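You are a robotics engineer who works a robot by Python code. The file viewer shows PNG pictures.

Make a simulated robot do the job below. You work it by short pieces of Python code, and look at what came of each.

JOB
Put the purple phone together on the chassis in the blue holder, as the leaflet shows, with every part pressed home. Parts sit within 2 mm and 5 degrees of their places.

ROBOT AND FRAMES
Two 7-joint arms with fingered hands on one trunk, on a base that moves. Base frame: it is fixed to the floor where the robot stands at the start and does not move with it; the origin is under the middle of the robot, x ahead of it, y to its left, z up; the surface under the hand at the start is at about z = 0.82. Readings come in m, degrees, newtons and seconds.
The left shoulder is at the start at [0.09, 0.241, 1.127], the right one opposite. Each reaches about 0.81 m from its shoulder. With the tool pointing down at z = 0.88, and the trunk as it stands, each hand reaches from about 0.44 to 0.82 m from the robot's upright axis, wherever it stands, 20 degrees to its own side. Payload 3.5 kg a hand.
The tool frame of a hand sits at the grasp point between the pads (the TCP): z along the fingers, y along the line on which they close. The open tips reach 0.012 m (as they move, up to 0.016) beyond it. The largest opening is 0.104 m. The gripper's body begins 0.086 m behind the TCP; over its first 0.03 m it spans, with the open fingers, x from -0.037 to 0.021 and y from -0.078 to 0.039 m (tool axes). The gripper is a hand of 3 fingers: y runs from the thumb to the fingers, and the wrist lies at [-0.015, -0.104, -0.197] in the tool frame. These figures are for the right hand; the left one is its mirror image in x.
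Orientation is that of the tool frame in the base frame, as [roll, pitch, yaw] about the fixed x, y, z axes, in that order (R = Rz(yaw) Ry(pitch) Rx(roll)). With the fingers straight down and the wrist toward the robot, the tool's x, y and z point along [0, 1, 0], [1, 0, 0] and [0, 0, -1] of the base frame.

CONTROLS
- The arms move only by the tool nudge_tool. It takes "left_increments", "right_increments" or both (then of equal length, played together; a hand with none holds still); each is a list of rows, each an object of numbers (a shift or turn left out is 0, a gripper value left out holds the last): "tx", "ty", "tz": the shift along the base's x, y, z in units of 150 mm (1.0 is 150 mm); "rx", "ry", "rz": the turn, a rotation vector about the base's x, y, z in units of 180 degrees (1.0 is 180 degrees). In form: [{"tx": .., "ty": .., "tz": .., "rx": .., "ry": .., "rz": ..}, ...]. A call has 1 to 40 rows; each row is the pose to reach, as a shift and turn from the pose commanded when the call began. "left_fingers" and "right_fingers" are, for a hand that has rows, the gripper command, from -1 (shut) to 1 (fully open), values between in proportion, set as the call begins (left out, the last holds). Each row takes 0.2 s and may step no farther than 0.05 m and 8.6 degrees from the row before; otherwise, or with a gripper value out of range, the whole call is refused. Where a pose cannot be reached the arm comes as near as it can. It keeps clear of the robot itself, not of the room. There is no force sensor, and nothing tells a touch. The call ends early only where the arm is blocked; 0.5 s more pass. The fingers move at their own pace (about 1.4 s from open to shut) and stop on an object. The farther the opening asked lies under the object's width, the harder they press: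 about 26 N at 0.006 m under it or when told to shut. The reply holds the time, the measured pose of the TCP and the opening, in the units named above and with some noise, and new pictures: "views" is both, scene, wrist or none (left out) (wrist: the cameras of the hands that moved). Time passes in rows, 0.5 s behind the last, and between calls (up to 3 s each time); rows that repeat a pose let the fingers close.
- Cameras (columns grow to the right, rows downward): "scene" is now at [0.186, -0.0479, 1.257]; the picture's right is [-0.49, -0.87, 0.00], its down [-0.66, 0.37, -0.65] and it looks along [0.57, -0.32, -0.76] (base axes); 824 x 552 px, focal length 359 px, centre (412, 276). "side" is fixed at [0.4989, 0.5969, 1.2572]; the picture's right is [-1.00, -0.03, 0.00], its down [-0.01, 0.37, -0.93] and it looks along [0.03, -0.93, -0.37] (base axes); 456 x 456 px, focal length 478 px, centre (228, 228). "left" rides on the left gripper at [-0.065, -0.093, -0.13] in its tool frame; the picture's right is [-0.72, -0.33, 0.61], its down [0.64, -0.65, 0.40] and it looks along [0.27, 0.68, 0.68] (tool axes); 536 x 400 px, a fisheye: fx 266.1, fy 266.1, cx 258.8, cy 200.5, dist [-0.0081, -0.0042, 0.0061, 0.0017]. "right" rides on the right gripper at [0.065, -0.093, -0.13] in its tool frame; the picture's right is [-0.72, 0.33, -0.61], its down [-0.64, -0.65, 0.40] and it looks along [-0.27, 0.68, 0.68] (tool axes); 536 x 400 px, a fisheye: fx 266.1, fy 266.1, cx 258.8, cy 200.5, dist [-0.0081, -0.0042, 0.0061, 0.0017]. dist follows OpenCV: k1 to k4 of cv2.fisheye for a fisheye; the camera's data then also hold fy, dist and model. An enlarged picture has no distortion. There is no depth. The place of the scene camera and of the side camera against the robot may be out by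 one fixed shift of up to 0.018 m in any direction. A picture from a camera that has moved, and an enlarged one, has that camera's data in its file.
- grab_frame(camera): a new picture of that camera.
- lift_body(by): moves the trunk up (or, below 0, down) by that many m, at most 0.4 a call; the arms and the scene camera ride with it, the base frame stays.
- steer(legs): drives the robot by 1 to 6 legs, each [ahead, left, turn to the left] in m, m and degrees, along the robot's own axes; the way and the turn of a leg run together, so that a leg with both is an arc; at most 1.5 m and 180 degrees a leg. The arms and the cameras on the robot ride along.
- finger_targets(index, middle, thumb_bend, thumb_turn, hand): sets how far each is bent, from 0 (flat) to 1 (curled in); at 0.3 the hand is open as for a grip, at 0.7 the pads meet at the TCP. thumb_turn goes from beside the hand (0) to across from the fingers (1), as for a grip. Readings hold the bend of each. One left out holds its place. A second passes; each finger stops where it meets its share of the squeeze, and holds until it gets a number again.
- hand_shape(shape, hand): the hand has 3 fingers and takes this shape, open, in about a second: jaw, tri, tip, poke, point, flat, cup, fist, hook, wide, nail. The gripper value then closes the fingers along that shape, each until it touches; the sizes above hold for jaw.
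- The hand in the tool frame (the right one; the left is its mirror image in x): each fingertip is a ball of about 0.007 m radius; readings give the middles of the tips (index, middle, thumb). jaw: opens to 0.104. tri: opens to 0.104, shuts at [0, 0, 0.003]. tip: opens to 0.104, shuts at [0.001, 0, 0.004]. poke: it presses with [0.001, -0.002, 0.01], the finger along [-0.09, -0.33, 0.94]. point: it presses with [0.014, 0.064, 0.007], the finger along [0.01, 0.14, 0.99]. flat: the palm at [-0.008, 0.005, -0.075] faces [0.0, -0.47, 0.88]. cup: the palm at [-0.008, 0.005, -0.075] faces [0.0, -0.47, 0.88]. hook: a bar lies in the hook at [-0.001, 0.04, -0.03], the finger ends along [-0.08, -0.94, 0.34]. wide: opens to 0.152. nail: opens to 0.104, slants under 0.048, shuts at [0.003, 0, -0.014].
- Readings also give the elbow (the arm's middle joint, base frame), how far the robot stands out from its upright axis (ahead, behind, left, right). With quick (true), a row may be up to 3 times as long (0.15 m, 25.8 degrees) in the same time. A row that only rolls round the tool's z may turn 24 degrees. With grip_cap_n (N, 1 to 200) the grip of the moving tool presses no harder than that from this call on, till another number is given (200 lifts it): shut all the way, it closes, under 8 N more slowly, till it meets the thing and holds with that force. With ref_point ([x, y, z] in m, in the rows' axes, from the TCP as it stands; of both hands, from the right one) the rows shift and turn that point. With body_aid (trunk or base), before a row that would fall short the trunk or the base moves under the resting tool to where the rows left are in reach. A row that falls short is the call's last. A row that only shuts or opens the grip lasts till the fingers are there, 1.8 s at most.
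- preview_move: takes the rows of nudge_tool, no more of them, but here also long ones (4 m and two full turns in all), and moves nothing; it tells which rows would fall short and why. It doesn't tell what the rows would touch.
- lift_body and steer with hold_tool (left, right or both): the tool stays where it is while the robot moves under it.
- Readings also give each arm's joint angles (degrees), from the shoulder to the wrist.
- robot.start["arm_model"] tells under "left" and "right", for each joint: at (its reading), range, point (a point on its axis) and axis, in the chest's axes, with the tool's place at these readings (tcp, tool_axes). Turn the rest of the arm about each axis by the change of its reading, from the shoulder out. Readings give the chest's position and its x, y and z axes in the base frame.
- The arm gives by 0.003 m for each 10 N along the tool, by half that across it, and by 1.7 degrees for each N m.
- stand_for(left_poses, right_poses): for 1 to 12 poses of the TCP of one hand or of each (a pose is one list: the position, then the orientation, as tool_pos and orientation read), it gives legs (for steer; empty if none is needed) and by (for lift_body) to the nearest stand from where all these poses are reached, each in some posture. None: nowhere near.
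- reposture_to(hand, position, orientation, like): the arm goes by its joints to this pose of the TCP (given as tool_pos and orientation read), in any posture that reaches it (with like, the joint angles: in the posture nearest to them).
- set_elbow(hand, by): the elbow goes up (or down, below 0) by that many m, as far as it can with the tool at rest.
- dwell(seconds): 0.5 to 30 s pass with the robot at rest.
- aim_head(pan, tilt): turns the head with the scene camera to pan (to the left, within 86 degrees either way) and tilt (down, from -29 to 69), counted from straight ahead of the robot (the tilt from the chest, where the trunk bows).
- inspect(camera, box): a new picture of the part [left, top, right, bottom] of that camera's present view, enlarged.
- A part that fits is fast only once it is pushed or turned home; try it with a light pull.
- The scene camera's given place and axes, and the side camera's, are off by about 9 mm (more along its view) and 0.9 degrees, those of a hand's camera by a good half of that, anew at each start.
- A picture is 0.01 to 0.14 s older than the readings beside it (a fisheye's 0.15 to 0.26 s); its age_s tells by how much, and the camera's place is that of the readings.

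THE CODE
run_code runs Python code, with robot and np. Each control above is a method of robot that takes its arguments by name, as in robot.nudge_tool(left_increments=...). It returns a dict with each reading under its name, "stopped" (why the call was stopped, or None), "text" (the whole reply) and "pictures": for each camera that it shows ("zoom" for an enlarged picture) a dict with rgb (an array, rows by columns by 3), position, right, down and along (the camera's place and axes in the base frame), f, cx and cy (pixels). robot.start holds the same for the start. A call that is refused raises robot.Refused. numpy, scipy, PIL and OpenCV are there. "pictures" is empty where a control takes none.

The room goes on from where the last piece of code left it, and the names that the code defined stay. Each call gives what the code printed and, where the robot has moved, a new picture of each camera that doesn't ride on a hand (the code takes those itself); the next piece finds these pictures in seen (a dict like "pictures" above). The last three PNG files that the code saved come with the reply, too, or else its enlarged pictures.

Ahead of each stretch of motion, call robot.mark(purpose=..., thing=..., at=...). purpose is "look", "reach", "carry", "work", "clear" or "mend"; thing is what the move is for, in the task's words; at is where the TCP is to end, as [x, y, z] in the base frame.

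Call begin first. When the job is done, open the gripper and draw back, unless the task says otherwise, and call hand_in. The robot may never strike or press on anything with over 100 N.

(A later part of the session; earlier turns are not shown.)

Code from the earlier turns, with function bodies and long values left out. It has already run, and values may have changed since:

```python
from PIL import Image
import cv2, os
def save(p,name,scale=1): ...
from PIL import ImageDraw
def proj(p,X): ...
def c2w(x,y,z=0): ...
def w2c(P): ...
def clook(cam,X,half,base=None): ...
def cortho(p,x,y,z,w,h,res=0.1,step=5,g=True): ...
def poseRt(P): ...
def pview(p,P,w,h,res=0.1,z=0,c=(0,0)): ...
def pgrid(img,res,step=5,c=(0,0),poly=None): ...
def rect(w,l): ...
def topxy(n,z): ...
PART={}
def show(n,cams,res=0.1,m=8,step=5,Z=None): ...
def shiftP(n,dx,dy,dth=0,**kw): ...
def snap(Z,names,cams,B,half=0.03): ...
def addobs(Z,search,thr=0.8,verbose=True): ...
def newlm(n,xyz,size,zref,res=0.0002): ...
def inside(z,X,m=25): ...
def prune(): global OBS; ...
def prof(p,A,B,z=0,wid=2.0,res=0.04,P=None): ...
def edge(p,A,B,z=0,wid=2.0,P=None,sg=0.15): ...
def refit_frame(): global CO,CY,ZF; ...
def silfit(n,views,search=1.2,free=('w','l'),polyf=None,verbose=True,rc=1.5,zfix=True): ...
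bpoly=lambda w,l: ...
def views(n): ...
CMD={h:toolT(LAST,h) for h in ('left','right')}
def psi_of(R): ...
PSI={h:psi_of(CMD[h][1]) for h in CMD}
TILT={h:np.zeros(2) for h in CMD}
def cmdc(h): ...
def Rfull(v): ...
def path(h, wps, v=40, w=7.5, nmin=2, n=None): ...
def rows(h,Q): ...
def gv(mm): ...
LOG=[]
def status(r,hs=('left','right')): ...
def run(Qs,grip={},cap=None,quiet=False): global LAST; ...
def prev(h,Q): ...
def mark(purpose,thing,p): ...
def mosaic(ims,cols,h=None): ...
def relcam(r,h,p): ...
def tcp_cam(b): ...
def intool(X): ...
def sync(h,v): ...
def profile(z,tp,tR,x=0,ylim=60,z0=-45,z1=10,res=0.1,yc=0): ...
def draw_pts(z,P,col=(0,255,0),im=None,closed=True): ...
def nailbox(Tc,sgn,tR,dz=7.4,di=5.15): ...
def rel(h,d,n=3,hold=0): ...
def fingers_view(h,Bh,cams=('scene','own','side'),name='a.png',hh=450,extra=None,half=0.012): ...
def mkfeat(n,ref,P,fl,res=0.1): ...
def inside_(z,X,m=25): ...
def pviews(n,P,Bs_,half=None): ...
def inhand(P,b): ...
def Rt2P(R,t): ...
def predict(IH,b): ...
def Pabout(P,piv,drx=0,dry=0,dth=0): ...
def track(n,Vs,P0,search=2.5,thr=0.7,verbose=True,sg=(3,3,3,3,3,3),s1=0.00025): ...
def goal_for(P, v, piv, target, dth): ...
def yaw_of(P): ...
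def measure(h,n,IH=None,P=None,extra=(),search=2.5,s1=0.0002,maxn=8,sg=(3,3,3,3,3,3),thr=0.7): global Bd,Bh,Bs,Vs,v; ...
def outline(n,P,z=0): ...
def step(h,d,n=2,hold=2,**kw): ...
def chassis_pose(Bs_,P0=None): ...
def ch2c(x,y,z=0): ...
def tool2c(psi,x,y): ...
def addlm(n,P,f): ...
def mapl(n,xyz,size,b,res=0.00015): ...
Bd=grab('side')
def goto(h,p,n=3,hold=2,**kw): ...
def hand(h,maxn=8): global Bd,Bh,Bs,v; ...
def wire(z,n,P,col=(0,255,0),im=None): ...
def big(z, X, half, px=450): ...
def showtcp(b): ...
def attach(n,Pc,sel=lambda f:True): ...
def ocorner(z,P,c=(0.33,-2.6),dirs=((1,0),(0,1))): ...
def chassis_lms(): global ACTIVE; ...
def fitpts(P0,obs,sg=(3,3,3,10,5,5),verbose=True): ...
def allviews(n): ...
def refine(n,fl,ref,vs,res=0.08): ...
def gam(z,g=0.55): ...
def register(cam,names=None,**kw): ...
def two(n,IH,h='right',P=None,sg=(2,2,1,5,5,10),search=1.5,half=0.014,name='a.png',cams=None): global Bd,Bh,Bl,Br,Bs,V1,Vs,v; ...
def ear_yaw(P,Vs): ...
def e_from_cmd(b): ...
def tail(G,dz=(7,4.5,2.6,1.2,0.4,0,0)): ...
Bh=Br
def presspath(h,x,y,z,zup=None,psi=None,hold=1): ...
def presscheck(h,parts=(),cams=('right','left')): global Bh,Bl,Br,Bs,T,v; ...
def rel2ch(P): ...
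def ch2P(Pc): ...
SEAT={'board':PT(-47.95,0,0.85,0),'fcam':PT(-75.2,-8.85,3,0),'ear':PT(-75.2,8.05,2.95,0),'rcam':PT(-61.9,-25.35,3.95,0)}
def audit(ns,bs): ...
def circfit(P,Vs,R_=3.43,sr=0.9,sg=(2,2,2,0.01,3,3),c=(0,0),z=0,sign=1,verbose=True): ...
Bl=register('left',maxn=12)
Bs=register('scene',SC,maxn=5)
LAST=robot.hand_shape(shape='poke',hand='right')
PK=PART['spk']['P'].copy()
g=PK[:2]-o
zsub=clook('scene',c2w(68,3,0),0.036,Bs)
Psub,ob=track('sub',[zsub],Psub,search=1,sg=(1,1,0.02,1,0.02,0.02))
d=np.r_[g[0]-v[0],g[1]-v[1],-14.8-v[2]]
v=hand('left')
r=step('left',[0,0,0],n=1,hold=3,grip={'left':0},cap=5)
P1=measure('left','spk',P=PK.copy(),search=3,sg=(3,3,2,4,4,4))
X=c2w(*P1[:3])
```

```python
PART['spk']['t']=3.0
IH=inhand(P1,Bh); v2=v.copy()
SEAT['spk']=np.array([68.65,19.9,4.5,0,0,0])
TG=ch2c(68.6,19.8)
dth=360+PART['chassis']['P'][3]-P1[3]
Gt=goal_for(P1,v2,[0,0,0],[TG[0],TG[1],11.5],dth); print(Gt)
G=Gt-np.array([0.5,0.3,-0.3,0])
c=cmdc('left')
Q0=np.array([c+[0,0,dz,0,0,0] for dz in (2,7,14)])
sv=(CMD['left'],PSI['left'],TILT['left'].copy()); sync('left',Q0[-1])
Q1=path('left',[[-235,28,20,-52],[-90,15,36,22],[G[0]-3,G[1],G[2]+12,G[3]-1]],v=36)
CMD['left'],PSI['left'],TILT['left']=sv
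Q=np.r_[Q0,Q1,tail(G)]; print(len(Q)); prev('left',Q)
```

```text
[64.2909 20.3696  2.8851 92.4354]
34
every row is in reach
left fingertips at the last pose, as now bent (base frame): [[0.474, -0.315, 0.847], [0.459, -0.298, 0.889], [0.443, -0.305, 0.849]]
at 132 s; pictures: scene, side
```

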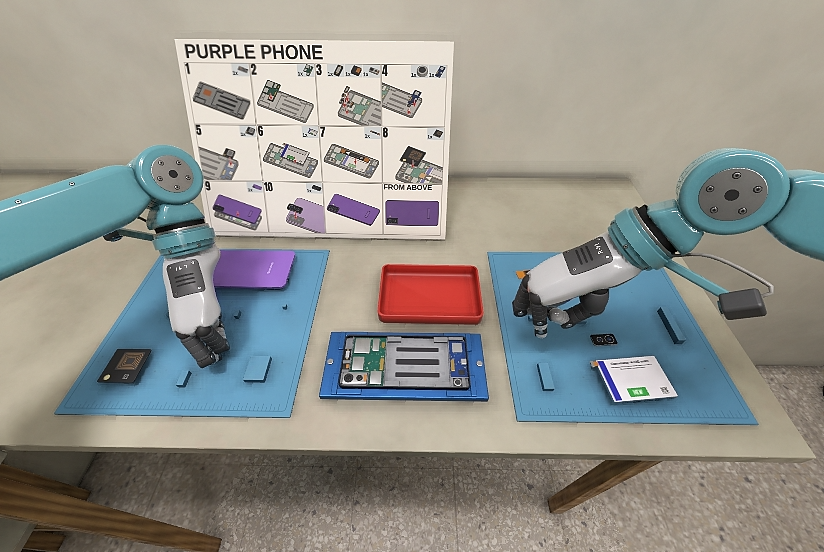

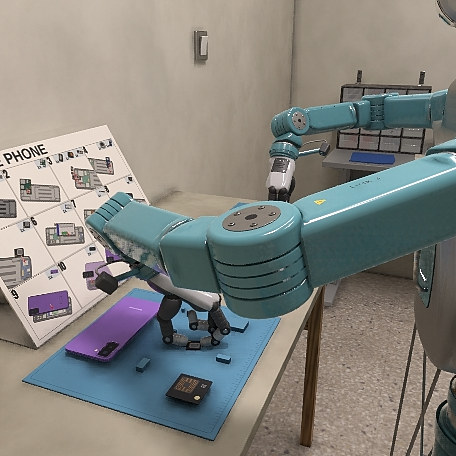

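```python
tp,tR=tcp_cam(Bh)
zD=clook('side',tp+[0,0,0.02],0.07,Bd)
# profile of the hand in the tool's y-z plane at tool x = -3 mm
ys=np.arange(-70,70.01,0.12); zs=np.arange(-65,10.01,0.12)
YY,ZZ_=np.meshgrid(ys,zs); W=tp+(np.c_[np.full(YY.size,-3.3),YY.ravel(),ZZ_.ravel()]/1000)@tR.T
uv=proj(zD,W).astype(np.float32); im=cv2.remap(gam(zD,0.7)['rgb'],uv[:,0].reshape(YY.shape),uv[:,1].reshape(YY.shape),cv2.INTER_CUBIC)
I=Image.fromarray(im); dd=ImageDraw.Draw(I)
for a in range(-70,71,10):
    dd.text(((a+70)/0.12,2),str(a),fill=(255,255,0))
    for b in range(-60,11,10):
        u,w_=(a+70)/0.12,(b+65)/0.12; dd.line([(u-3,w_),(u+3,w_)],fill=(255,0,0)); dd.line([(u,w_-3),(u,w_+3)],fill=(255,0,0))
for b in range(-60,11,10): dd.text((2,(b+65)/0.12),str(b),fill=(255,255,0))
save(np.array(I),'a.png')
Br=register('right',maxn=10)
zt=[clook(b['cam'],c2w(55,65,5),0.05,b) for b in (Bs,Br)]
save(mosaic([cortho(z,55,62,zz,80,60,0.1,5) for z in zt for zz in (4,8)],2),'b.png')
```

```text
right reg n 16 of 21 med 0.07 max 0.14 e [-0.09  0.02 -0.08] [-0.  -0.5  0.9]
at 132 s; pictures: a.png, b.png
```

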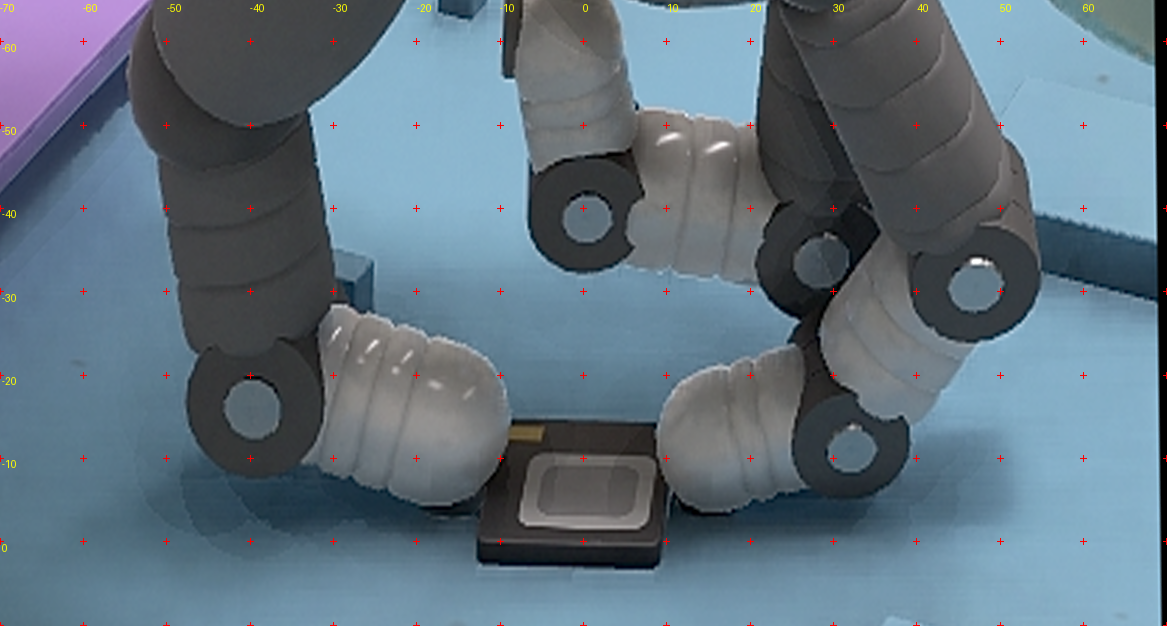

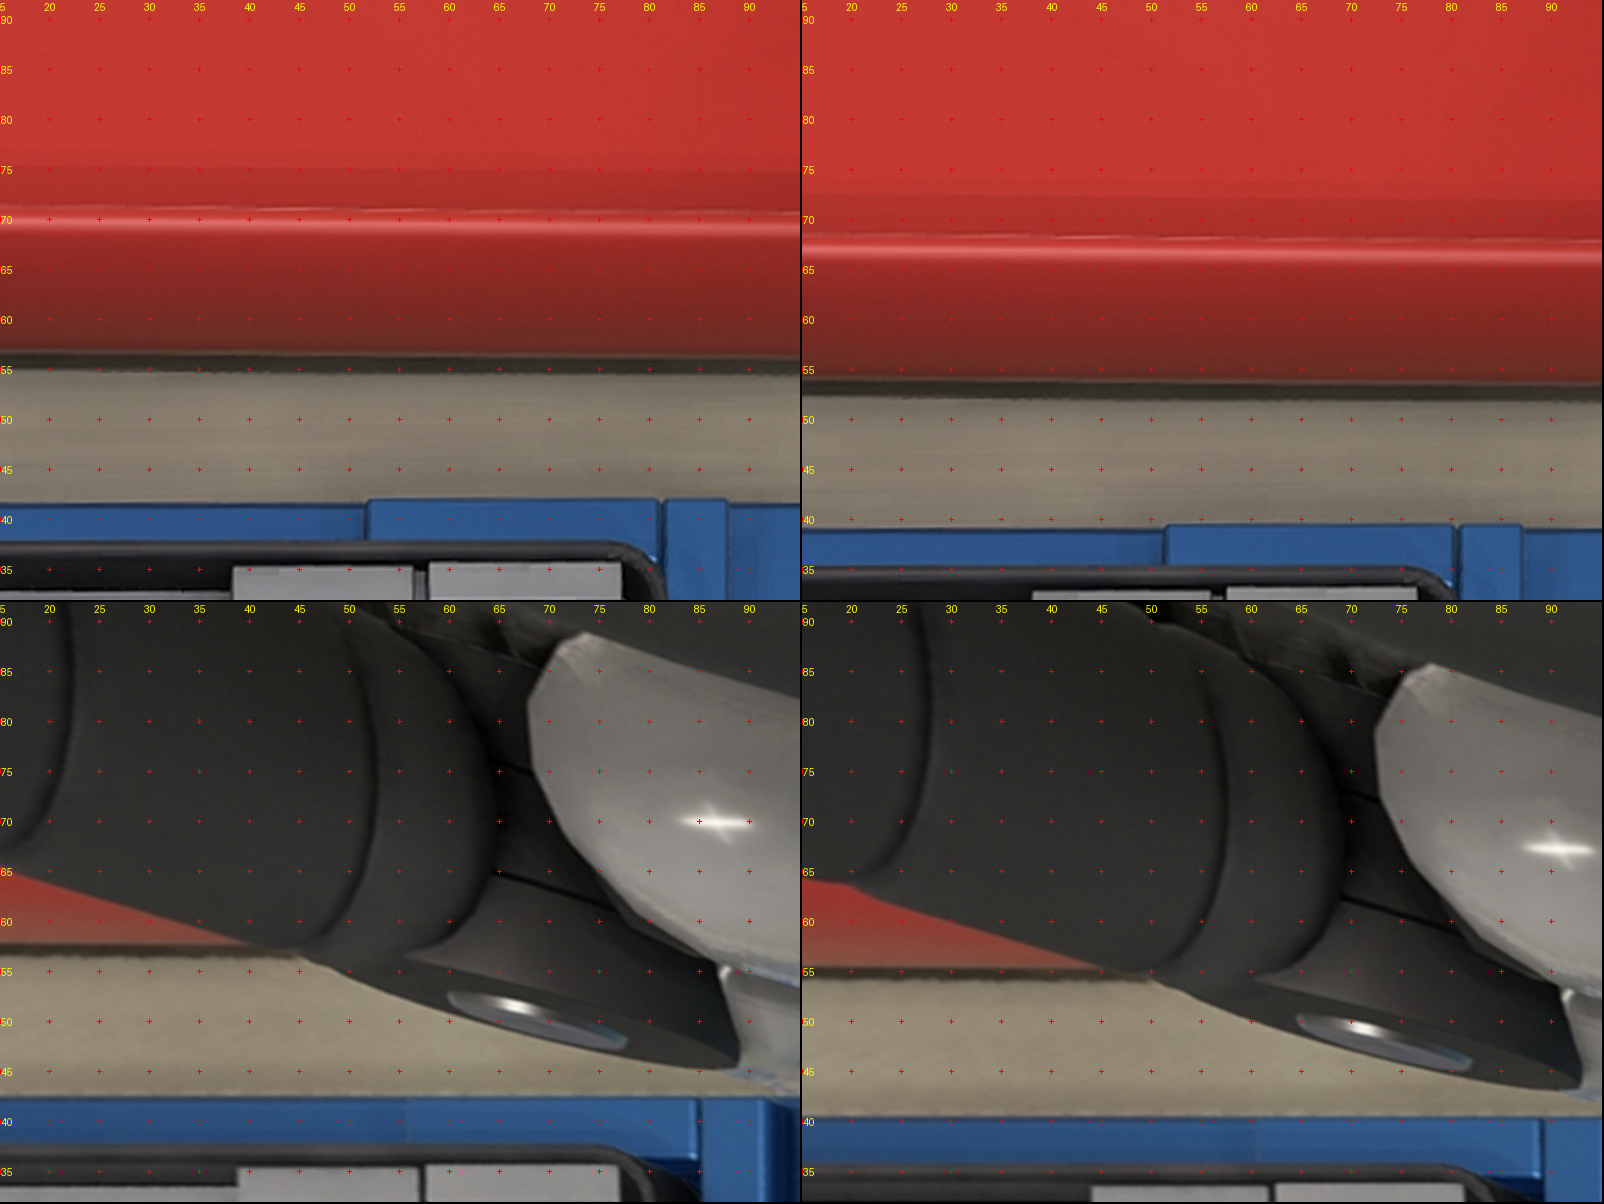

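```python
mark('carry','loudspeaker',[G[0],G[1],-1.5])
r=run({'left':Q})
P3=two('spk',IH,'left',half=0.022,cams=('left','right','scene','side'),search=3,sg=(3,3,2,5,6,6)); print('rel',rel2ch(P3).round(2))
```

```text
left tcp [64.2 22.2  1.1] psi 92.3 cmd [63.8 20.1  3.2 92.4  0.   0. ] w 15.7 tips [[-3.5, 14.9, -13.5], [7.9, -3.0, -57.2], [-3.3, -16.8, -15.5]] bend [0.73, 0.99, 0.5, 1.0] q [75.0, 6.0, -85.0, 108.0, 28.0, -104.0, 92.0]
t 138.9 stopped None chest [0.1158, -0.1378, 1.1314]
left tcp by camera [64.92 20.58  2.08 92.29 -0.21  0.27] minus cmd [ 1.13  0.52 -1.1  -0.15 -0.21  0.27]
predicted [69.67 20.39 10.68 -0.08 -0.06  0.1 ]
spk pose [69.92 20.31 10.03  0.59 -0.12  4.57] sd [0.06 0.05 0.08 0.27 0.4  0.51] {'left0': '7/7 0.08', 'right1': '8/8 0.04', 'scene2': '0/0 0.00', 'side3': '0/0 0.00'}
rel [69.49 19.92 10.17  0.52 -0.12  4.49]
at 139 s; pictures: scene, side, a.png
```

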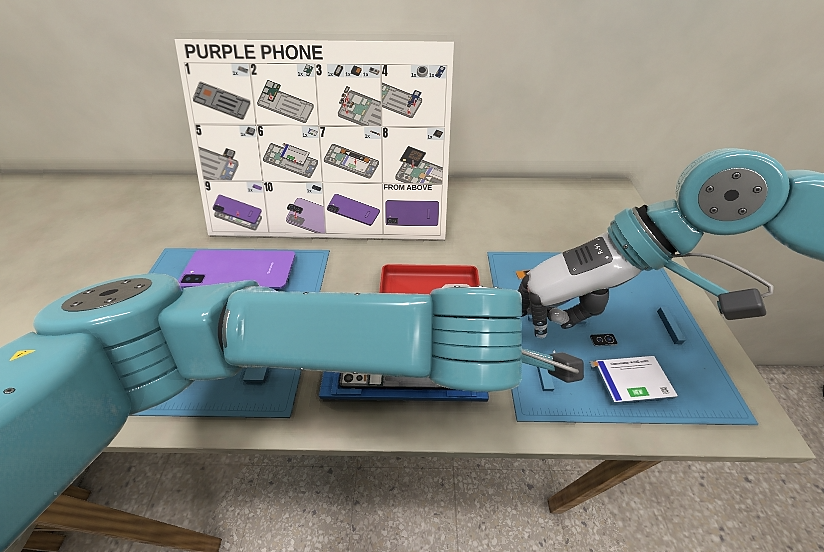

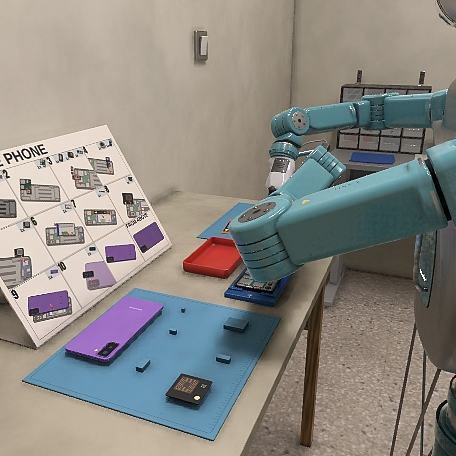

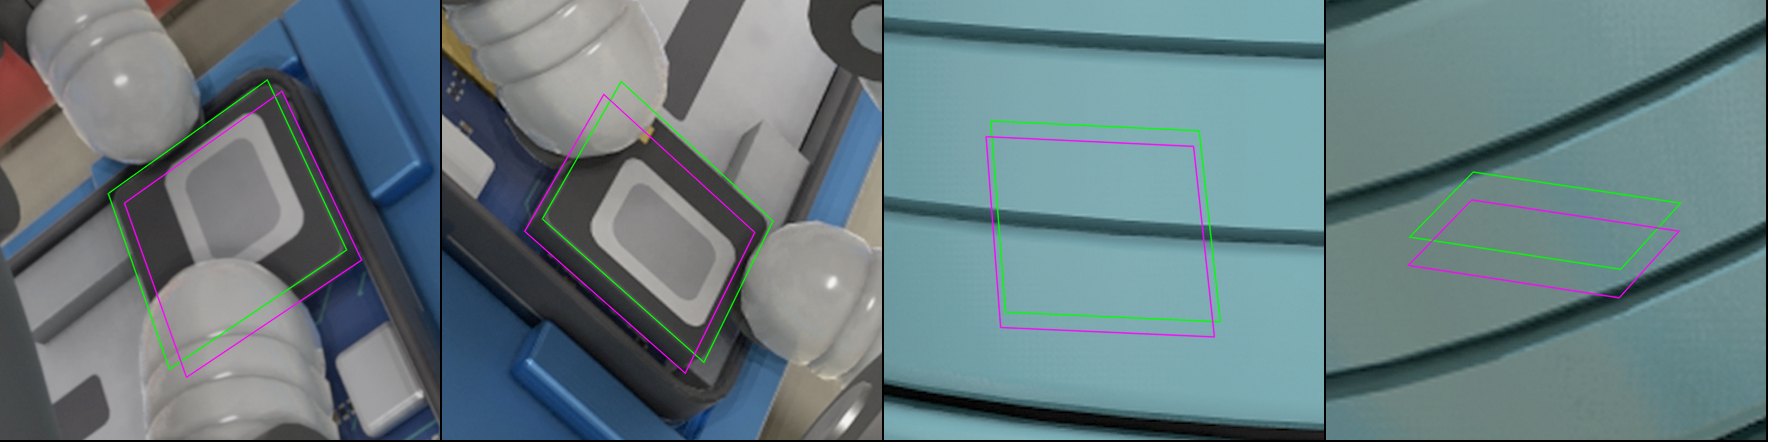

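```python
IH=inhand(P3,Bl)
r=step('left',[-0.85,-0.05,-1.0,-0.45],n=2,hold=2)
P4=two('spk',IH,'left',half=0.02,cams=('left','right'),search=1.5,sg=(2,2,1,3,3,3)); print('rel',rel2ch(P4).round(2))
for b in (Bl,Br):
    track('chassis',[clook(b['cam'],c2w(x,0,0),0.042,b) for x in (-48,48)],PART['chassis']['P'],search=2,sg=(2,2,0.03,1,0.02,0.02),thr=0.8)
```

```text
left tcp by camera [63.43 20.02  1.23 92.25 -0.21  0.24] minus cmd [ 0.49  0.   -0.96  0.26 -0.21  0.24]
predicted [68.43 19.74  9.18  0.56 -0.12  4.54]
spk pose [68.28 19.96  8.87  0.46  0.03  4.64] sd [0.06 0.05 0.08 0.28 0.4  0.51] {'left0': '7/7 0.10', 'right1': '8/8 0.08'}
rel [67.86 19.58  9.    0.39  0.03  4.56]
chassis pose [ 0.32  0.27 -0.05  0.07  0.    0.07] sd [0.05 0.03 0.03 0.03 0.02 0.02] {'left0': '10/10 0.08', 'left1': '5/5 0.14'}
chassis pose [ 0.48  0.39 -0.04  0.16 -0.    0.08] sd [0.09 0.07 0.03 0.08 0.02 0.02] {'right0': '1/1 0.09', 'right1': '3/3 0.10'}
at 140 s; pictures: scene, side, a.png
```

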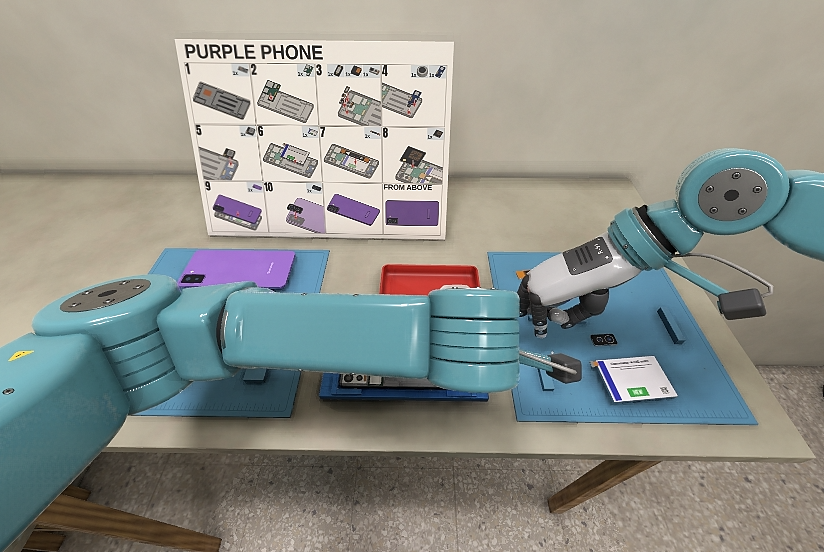

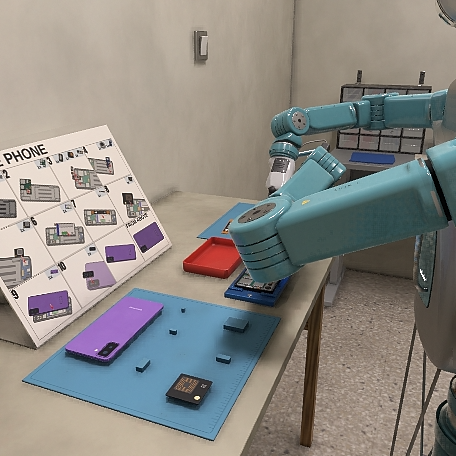

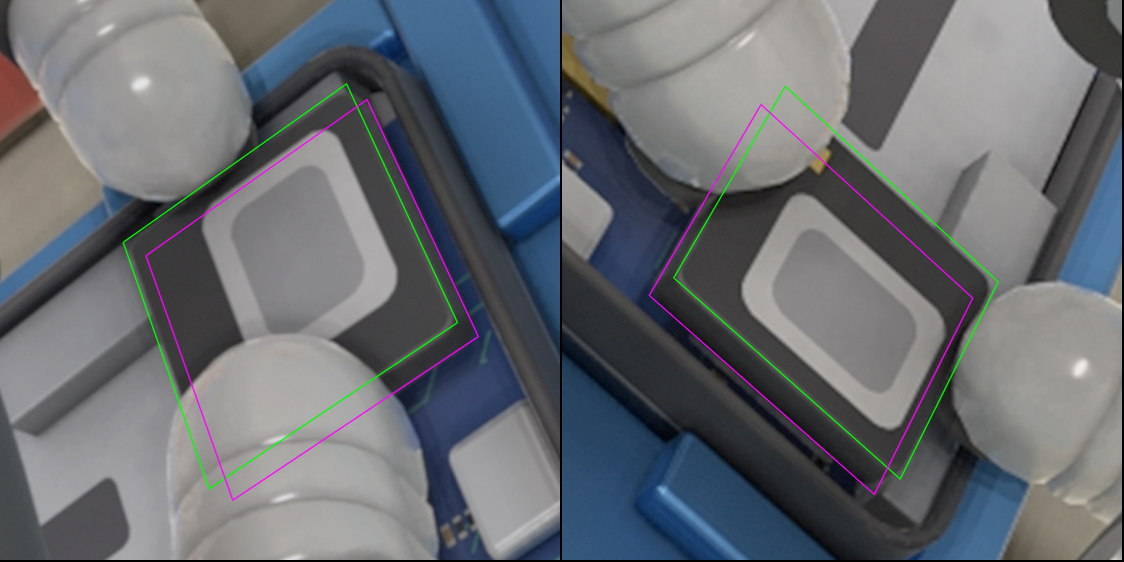

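```python
IH=inhand(P4,Bl)
c=cmdc('left'); d=np.array([0.65,0.15,-1.9,-0.2,0,0])
Q=np.array([c+d*np.array([a,a,b,a,0,0]) for a,b in ((0.2,0.45),(0.65,0.9),(1,1),(1,1),(1,1))])
r=run({'left':Q},quiet=True)
P4=two('spk',IH,'left',half=0.02,cams=('left','right'),search=1.5,sg=(2,2,1,3,3,3)); print('rel',rel2ch(P4).round(2))
```

```text
left tcp by camera [63.54 20.09 -0.29 91.76 -0.2   0.27] minus cmd [-0.05 -0.08 -0.58 -0.02 -0.2   0.27]
predicted [68.39 19.99  7.35 -0.03  0.04  4.67]
spk pose [68.39 19.98  7.28 -0.02  0.07  4.59] sd [0.06 0.05 0.08 0.28 0.41 0.52] {'left0': '7/7 0.09', 'right1': '8/8 0.07'}
rel [67.96 19.6   7.42 -0.09  0.07  4.51]
at 141 s; pictures: scene, side, a.png
```

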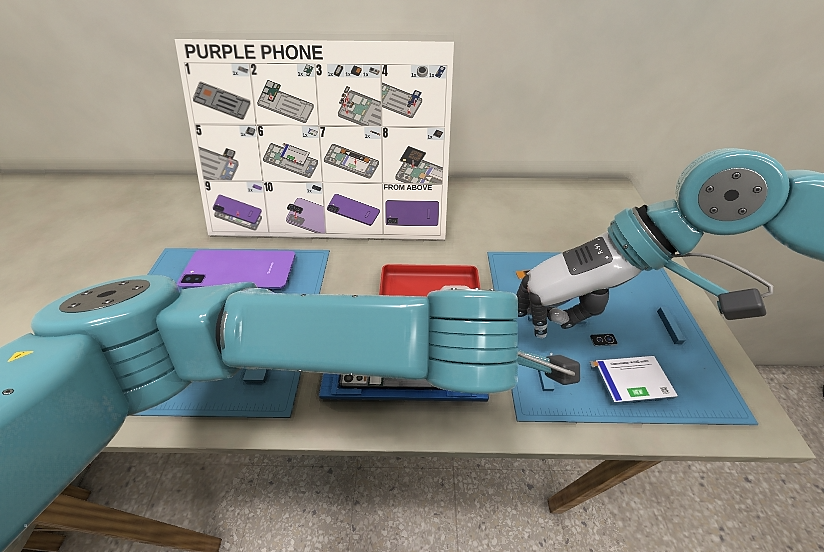

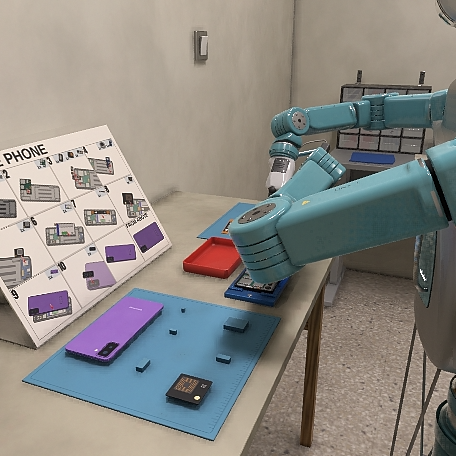

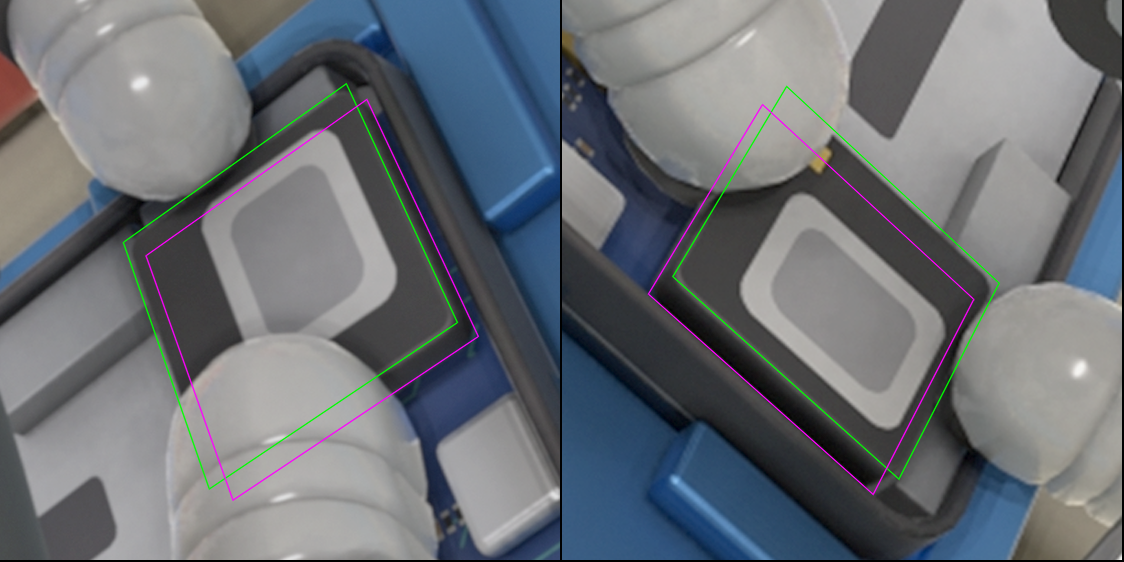

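```python
IH=inhand(P4,Bl)
r=step('left',[0.8,0.1,0],n=2,hold=2)
P4=two('spk',IH,'left',half=0.02,cams=('left','right'),search=1.5,sg=(2,2,1,3,3,3)); print('rel',rel2ch(P4).round(2))
```

```text
left tcp by camera [64.36 20.24 -0.59 91.81 -0.11  0.26] minus cmd [-0.03 -0.03 -0.87  0.02 -0.11  0.26]
predicted [69.21 20.12  6.99  0.03  0.16  4.58]
spk pose [69.2  20.14  6.99  0.02  0.32  4.64] sd [0.06 0.05 0.08 0.28 0.4  0.51] {'left0': '7/7 0.10', 'right1': '8/8 0.08'}
rel [68.77 19.76  7.13 -0.05  0.32  4.56]
at 142 s; pictures: scene, side, a.png
```

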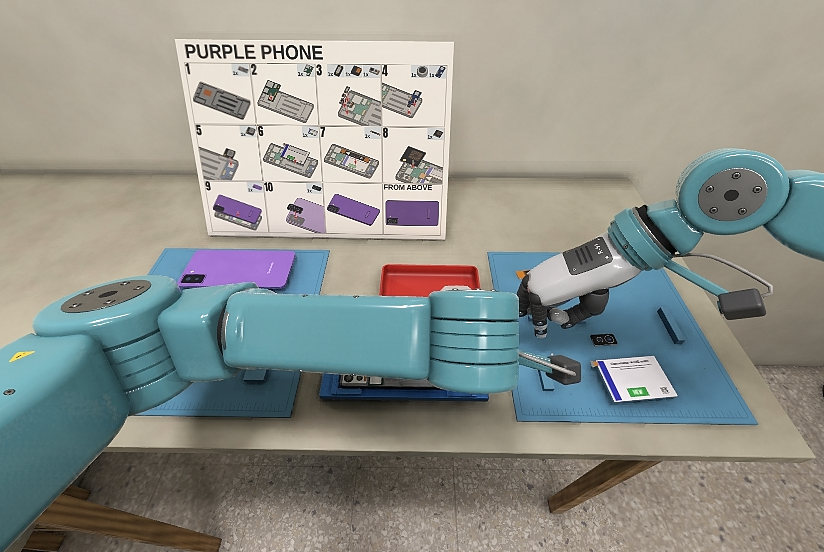

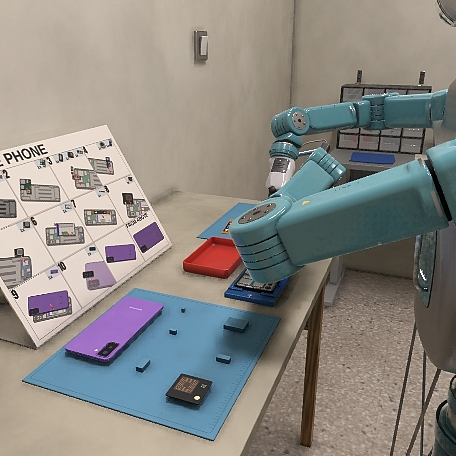

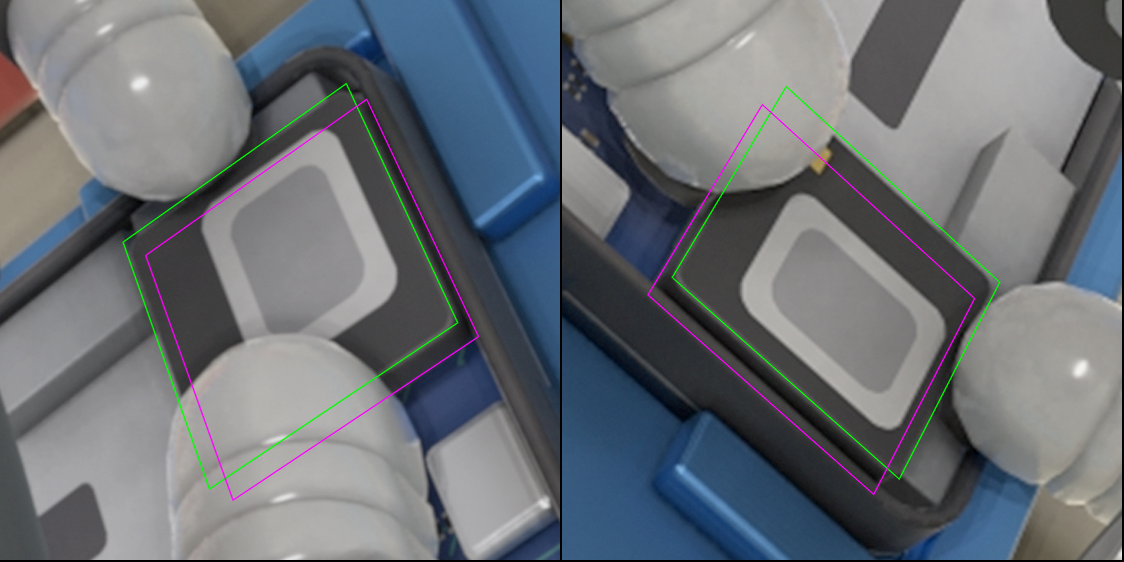

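```python
mark('clear','loudspeaker',[64,20,30])
r=step('left',[0,0,0],n=1,hold=3,grip={'left':22.5},cap=200)
P5=two('spk',IH,'left',P=ch2P(SEAT['spk']),half=0.02,cams=('left','right'),search=2.5,sg=(2,2,2,3,4,4)); print('rel',rel2ch(P5).round(2))
```

```text
left tcp by camera [64.83 19.94 -0.69 91.75 -0.09  0.23] minus cmd [ 0.44 -0.33 -0.98 -0.03 -0.09  0.23]
spk pose [68.55 19.89  4.83 -0.02  0.13  0.02] sd [0.05 0.04 0.06 0.23 0.33 0.37] {'left0': '7/7 0.02', 'right1': '9/9 0.05'}
rel [68.12 19.5   4.97 -0.09  0.13 -0.06]
at 144 s; pictures: scene, side, a.png
```

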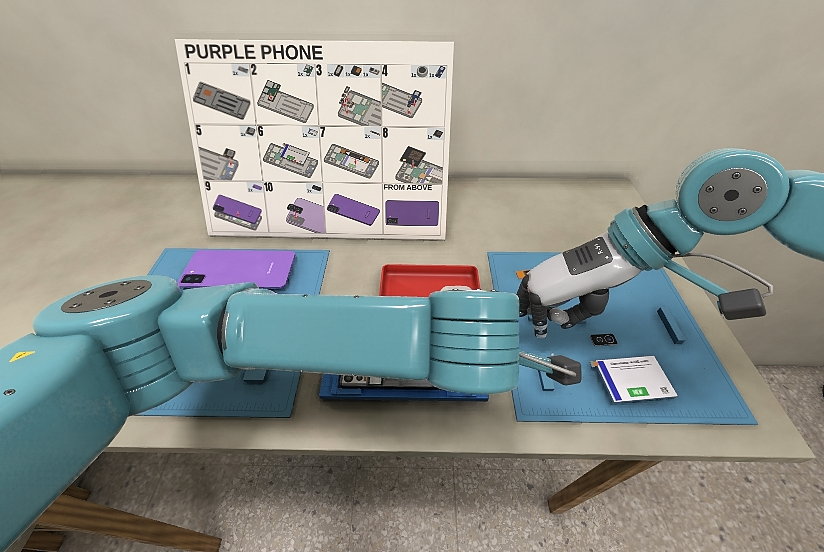

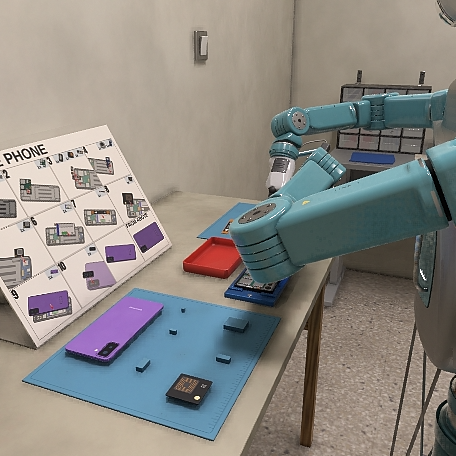

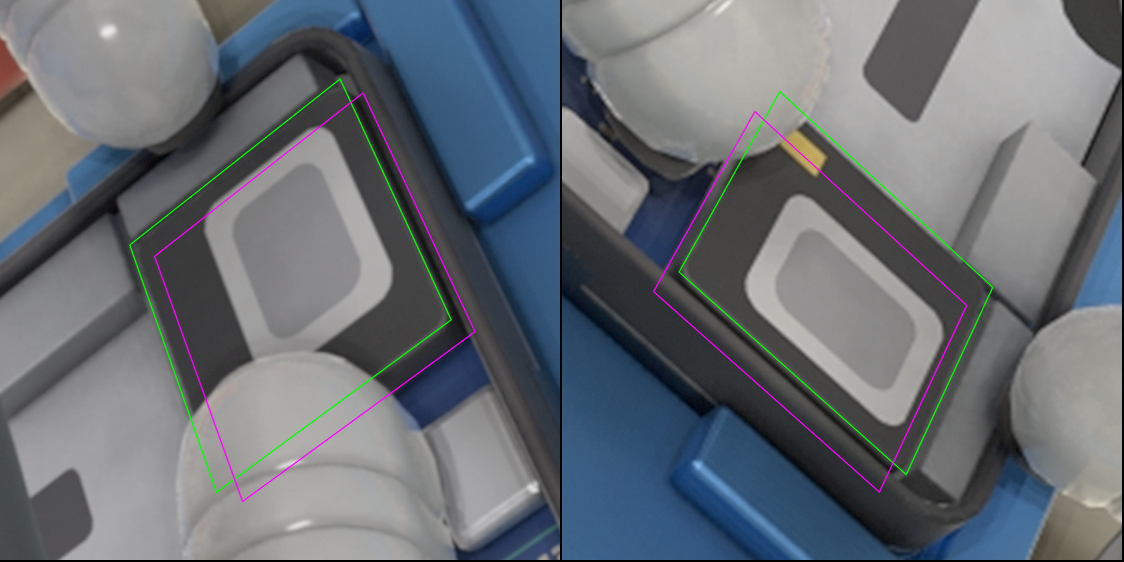

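```python
c=cmdc('left')
QL=path('left',[[c[0],c[1],10,c[3]],[20,15,38,78],[-120,25,52,25],[-200,30,52,0]],v=34)
t=ch2c(68.3,19.6); o=tool2c(180,2.7,0.5); tx,ty=t[0]-o[0],t[1]-o[1]; print(tx,ty)
GR=np.array([tx+1.0,ty-0.5,17.5,180])
QR=np.r_[path('right',[[120,22,42,180],[GR[0]+1,GR[1],GR[2]+10,180]],v=22),tail(GR)]
QR=np.r_[np.repeat([cmdc('right')],7,0),QR]
print(len(QL),len(QR))
for k in range(max(len(QL),len(QR))):
    a=QL[min(k,len(QL)-1)]; b=QR[min(k,len(QR)-1)]; cam=a[:2]+tool2c(a[3],-65,-93)
    if k%2==0: print(k,a[:4].round(0),b[:4].round(0),'left cam',cam.round(0))
prev('left',QL); prev('right',QR)
```

```text
69.21593653834734 22.683429461713327
15 21
0 [64. 20.  9. 92.] [172.  22.  45. 180.] left cam [132. -71.]
2 [27. 15. 36. 80.] [172.  22.  45. 180.] left cam [ 75. -87.]
4 [-14.  16.  44.  66.] [172.  22.  45. 180.] left cam [  7. -95.]
6 [-51.  19.  49.  51.] [172.  22.  45. 180.] left cam [-59. -94.]
8 [-88.  22.  51.  36.] [151.  22.  44. 180.] left cam [-125.  -85.]
10 [-129.   26.   52.   22.] [110.  22.  41. 180.] left cam [-191.  -69.]
12 [-175.   29.   52.    7.] [ 76.  22.  29. 180.] left cam [-259.  -48.]
14 [-200.   30.   52.    0.] [ 70.  22.  24. 180.] left cam [-293.  -35.]
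16 [-200.   30.   52.    0.] [ 70.  22.  20. 180.] left cam [-293.  -35.]
18 [-200.   30.   52.    0.] [ 70.  22.  18. 180.] left cam [-293.  -35.]
20 [-200.   30.   52.    0.] [ 70.  22.  18. 180.] left cam [-293.  -35.]
every row is in reach
left fingertips at the last pose, as now bent (base frame): [[0.551, -0.08, 0.896], [0.568, -0.063, 0.94], [0.564, -0.043, 0.898]]
every row is in reach
right fingertips at the last pose, as now bent (base frame): [[0.459, -0.311, 0.847], [0.467, -0.32, 0.897], [0.453, -0.314, 0.891]]
at 144 s; pictures: scene, side
```

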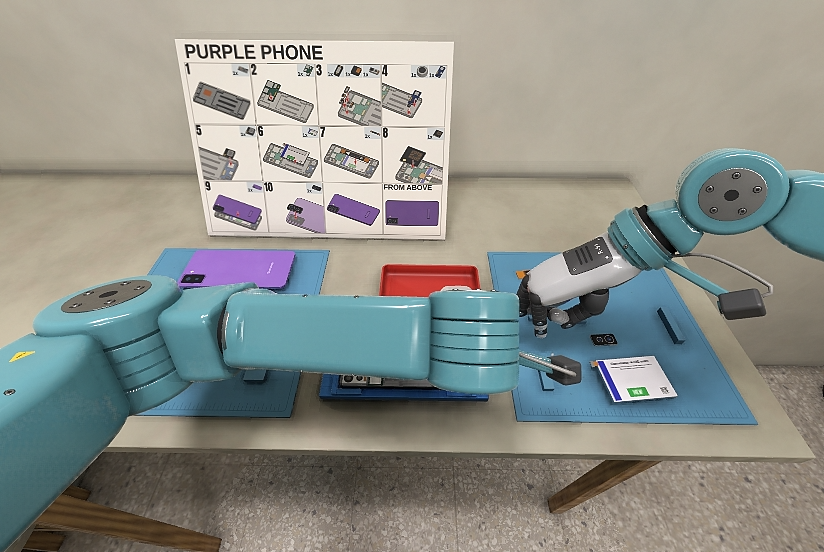

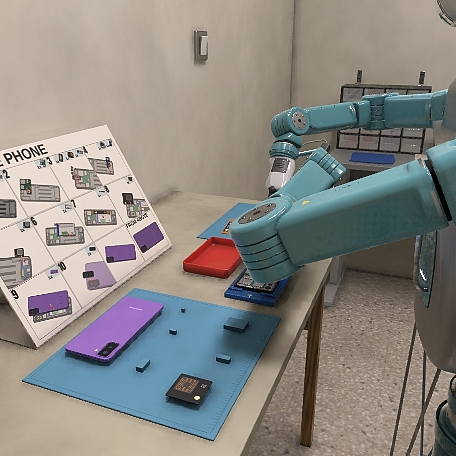

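```python
QL=path('left',[[c[0],c[1],10,c[3]],[20,15,38,78],[-105,27,52,25],[-178,35,52,0]],v=34)
QR=QR[2:]
mark('work','loudspeaker',[tx,ty,15])
r=run({'left':QL,'right':QR})
presscheck('right',cams=('right','left','scene'))
Pc=chassis_pose([Bs,Bl]); chassis_lms()
o=audit(['spk','sub'],[Bs,Br,Bl]); o=audit(['spk'],[Bs,Bl]); o=audit(['spk'],[Bs,Br])
```

```text
left tcp [-174.7   35.7   50.8] psi 0.0 cmd [-178.   35.   52.    0.    0.    0.] w 22.8 tips [[-1.4, 18.7, -12.9], [8.7, -4.2, -46.7], [-2.2, -18.9, -15.3]] bend [0.71, 0.93, 0.5, 1.0] q [83.0, 57.0, -74.0, 104.0, 108.0, -67.0, -50.0]
right tcp [69.5 23.  16.9] psi 179.8 cmd [ 70.2  22.2  17.5 180.    0.    0. ] w 0.0 tips [[1.7, 1.4, 3.5], [-8.5, -3.5, -47.9], [6.0, -3.0, -41.4]] bend [0.71, 0.93, 1.0, 1.0] q [89.0, 38.0, -90.0, 106.0, 94.0, -52.0, -27.0]
t 147.5 stopped None chest [0.1144, -0.1376, 1.132]
right tcp by camera [ 68.65  23.05  19.22 179.82   0.22  -0.16] minus cmd [-1.56  0.87  1.72 -0.18  0.22 -0.16]
tip [67.3 21.4 15.7]
chassis pose [ 0.36  0.33 -0.05  0.08  0.    0.09] sd [0.02 0.01 0.02 0.02 0.02 0.02] {'scene0': '14/14 0.03', 'scene1': '13/13 0.06', 'left2': '13/13 0.08', 'left3': '14/14 0.05'}
spk [68.44 19.34  4.97 -0.2  -0.23 -0.4 ] off seat [-0.21 -0.56  0.47 -0.2 ] 20
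sub [68.42  4.96  0.99 -0.24  0.06 -0.39] off seat [-0.03 -0.02  0.04 -0.01] 23
spk [68.4  19.36  5.02 -0.24 -0.34 -0.5 ] off seat [-0.25 -0.54  0.52 -0.24] 12
spk [68.39 19.38  4.86  0.17 -0.39 -0.03] off seat [-0.26 -0.52  0.36  0.17] 13
at 148 s; pictures: scene, side, a.png
```

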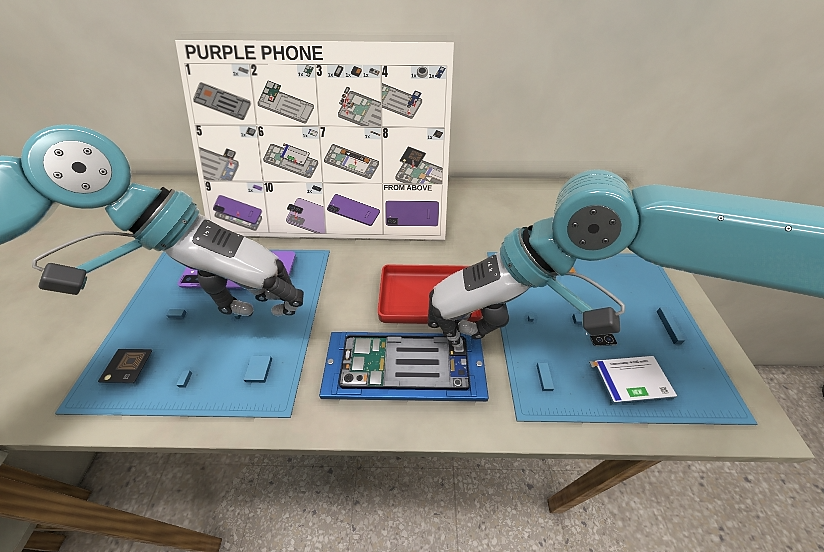

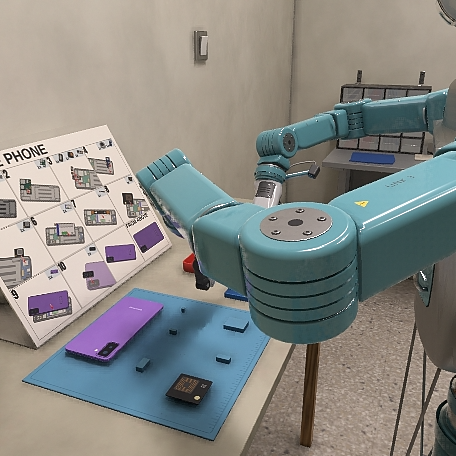

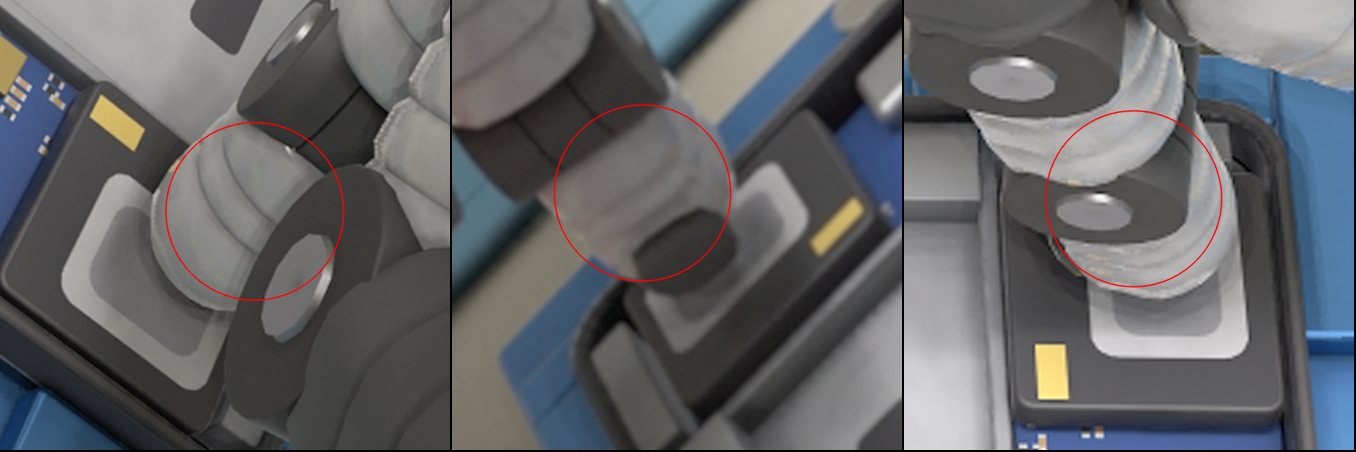

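```python
c=cmdc('right')
Q=np.array([[c[0]+0.5,c[1]-0.3,z,180,0,0] for z in (15.5,13.2,11,9.8,9.6,9.6)])
r=run({'right':Q})
presscheck('right',cams=('right','left','scene'))
Pc=chassis_pose([Bs,Bl]); chassis_lms()
o=audit(['spk','sub'],[Bs,Br,Bl]); o=audit(['spk'],[Bs,Bl]); o=audit(['spk'],[Bs,Br])
```

```text
right tcp [68.5 23.9 15. ] psi 179.8 cmd [ 70.7  21.9   9.6 180.    0.    0. ] w 0.0 tips [[2.1, -0.8, 2.9], [-8.5, -3.5, -47.9], [6.0, -3.0, -41.4]] bend [0.71, 0.93, 1.0, 1.0] q [88.0, 38.0, -90.0, 106.0, 94.0, -51.0, -27.0]
t 149.2 stopped None chest [0.1143, -0.1365, 1.1316]
left NOT registered ['matS4']
right tcp by camera [ 67.93  24.46  15.94 179.78   0.35   0.21] minus cmd [-2.79  2.58  6.34 -0.22  0.35  0.21]
tip [68.7 22.4 13. ]
chassis pose [ 0.42  0.31 -0.13  0.04  0.    0.1 ] sd [0.02 0.01 0.02 0.02 0.02 0.02] {'scene0': '14/14 0.02', 'scene1': '13/13 0.06', 'left2': '14/14 0.06', 'left3': '14/14 0.06'}
spk [68.54 19.89  5.02 -0.44 -0.35 -0.62] off seat [-0.11 -0.01  0.52 -0.44] 19
sub [68.42  4.98  0.99 -0.19  0.11 -0.18] off seat [-0.04 -0.01  0.04  0.03] 22
spk [68.55 19.88  5.03 -0.5  -0.27 -0.75] off seat [-0.1  -0.02  0.53 -0.5 ] 12
spk [68.51 19.89  4.97 -0.14 -0.75 -0.43] off seat [-0.14 -0.01  0.47 -0.14] 13
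at 149 s; pictures: scene, side, a.png
```

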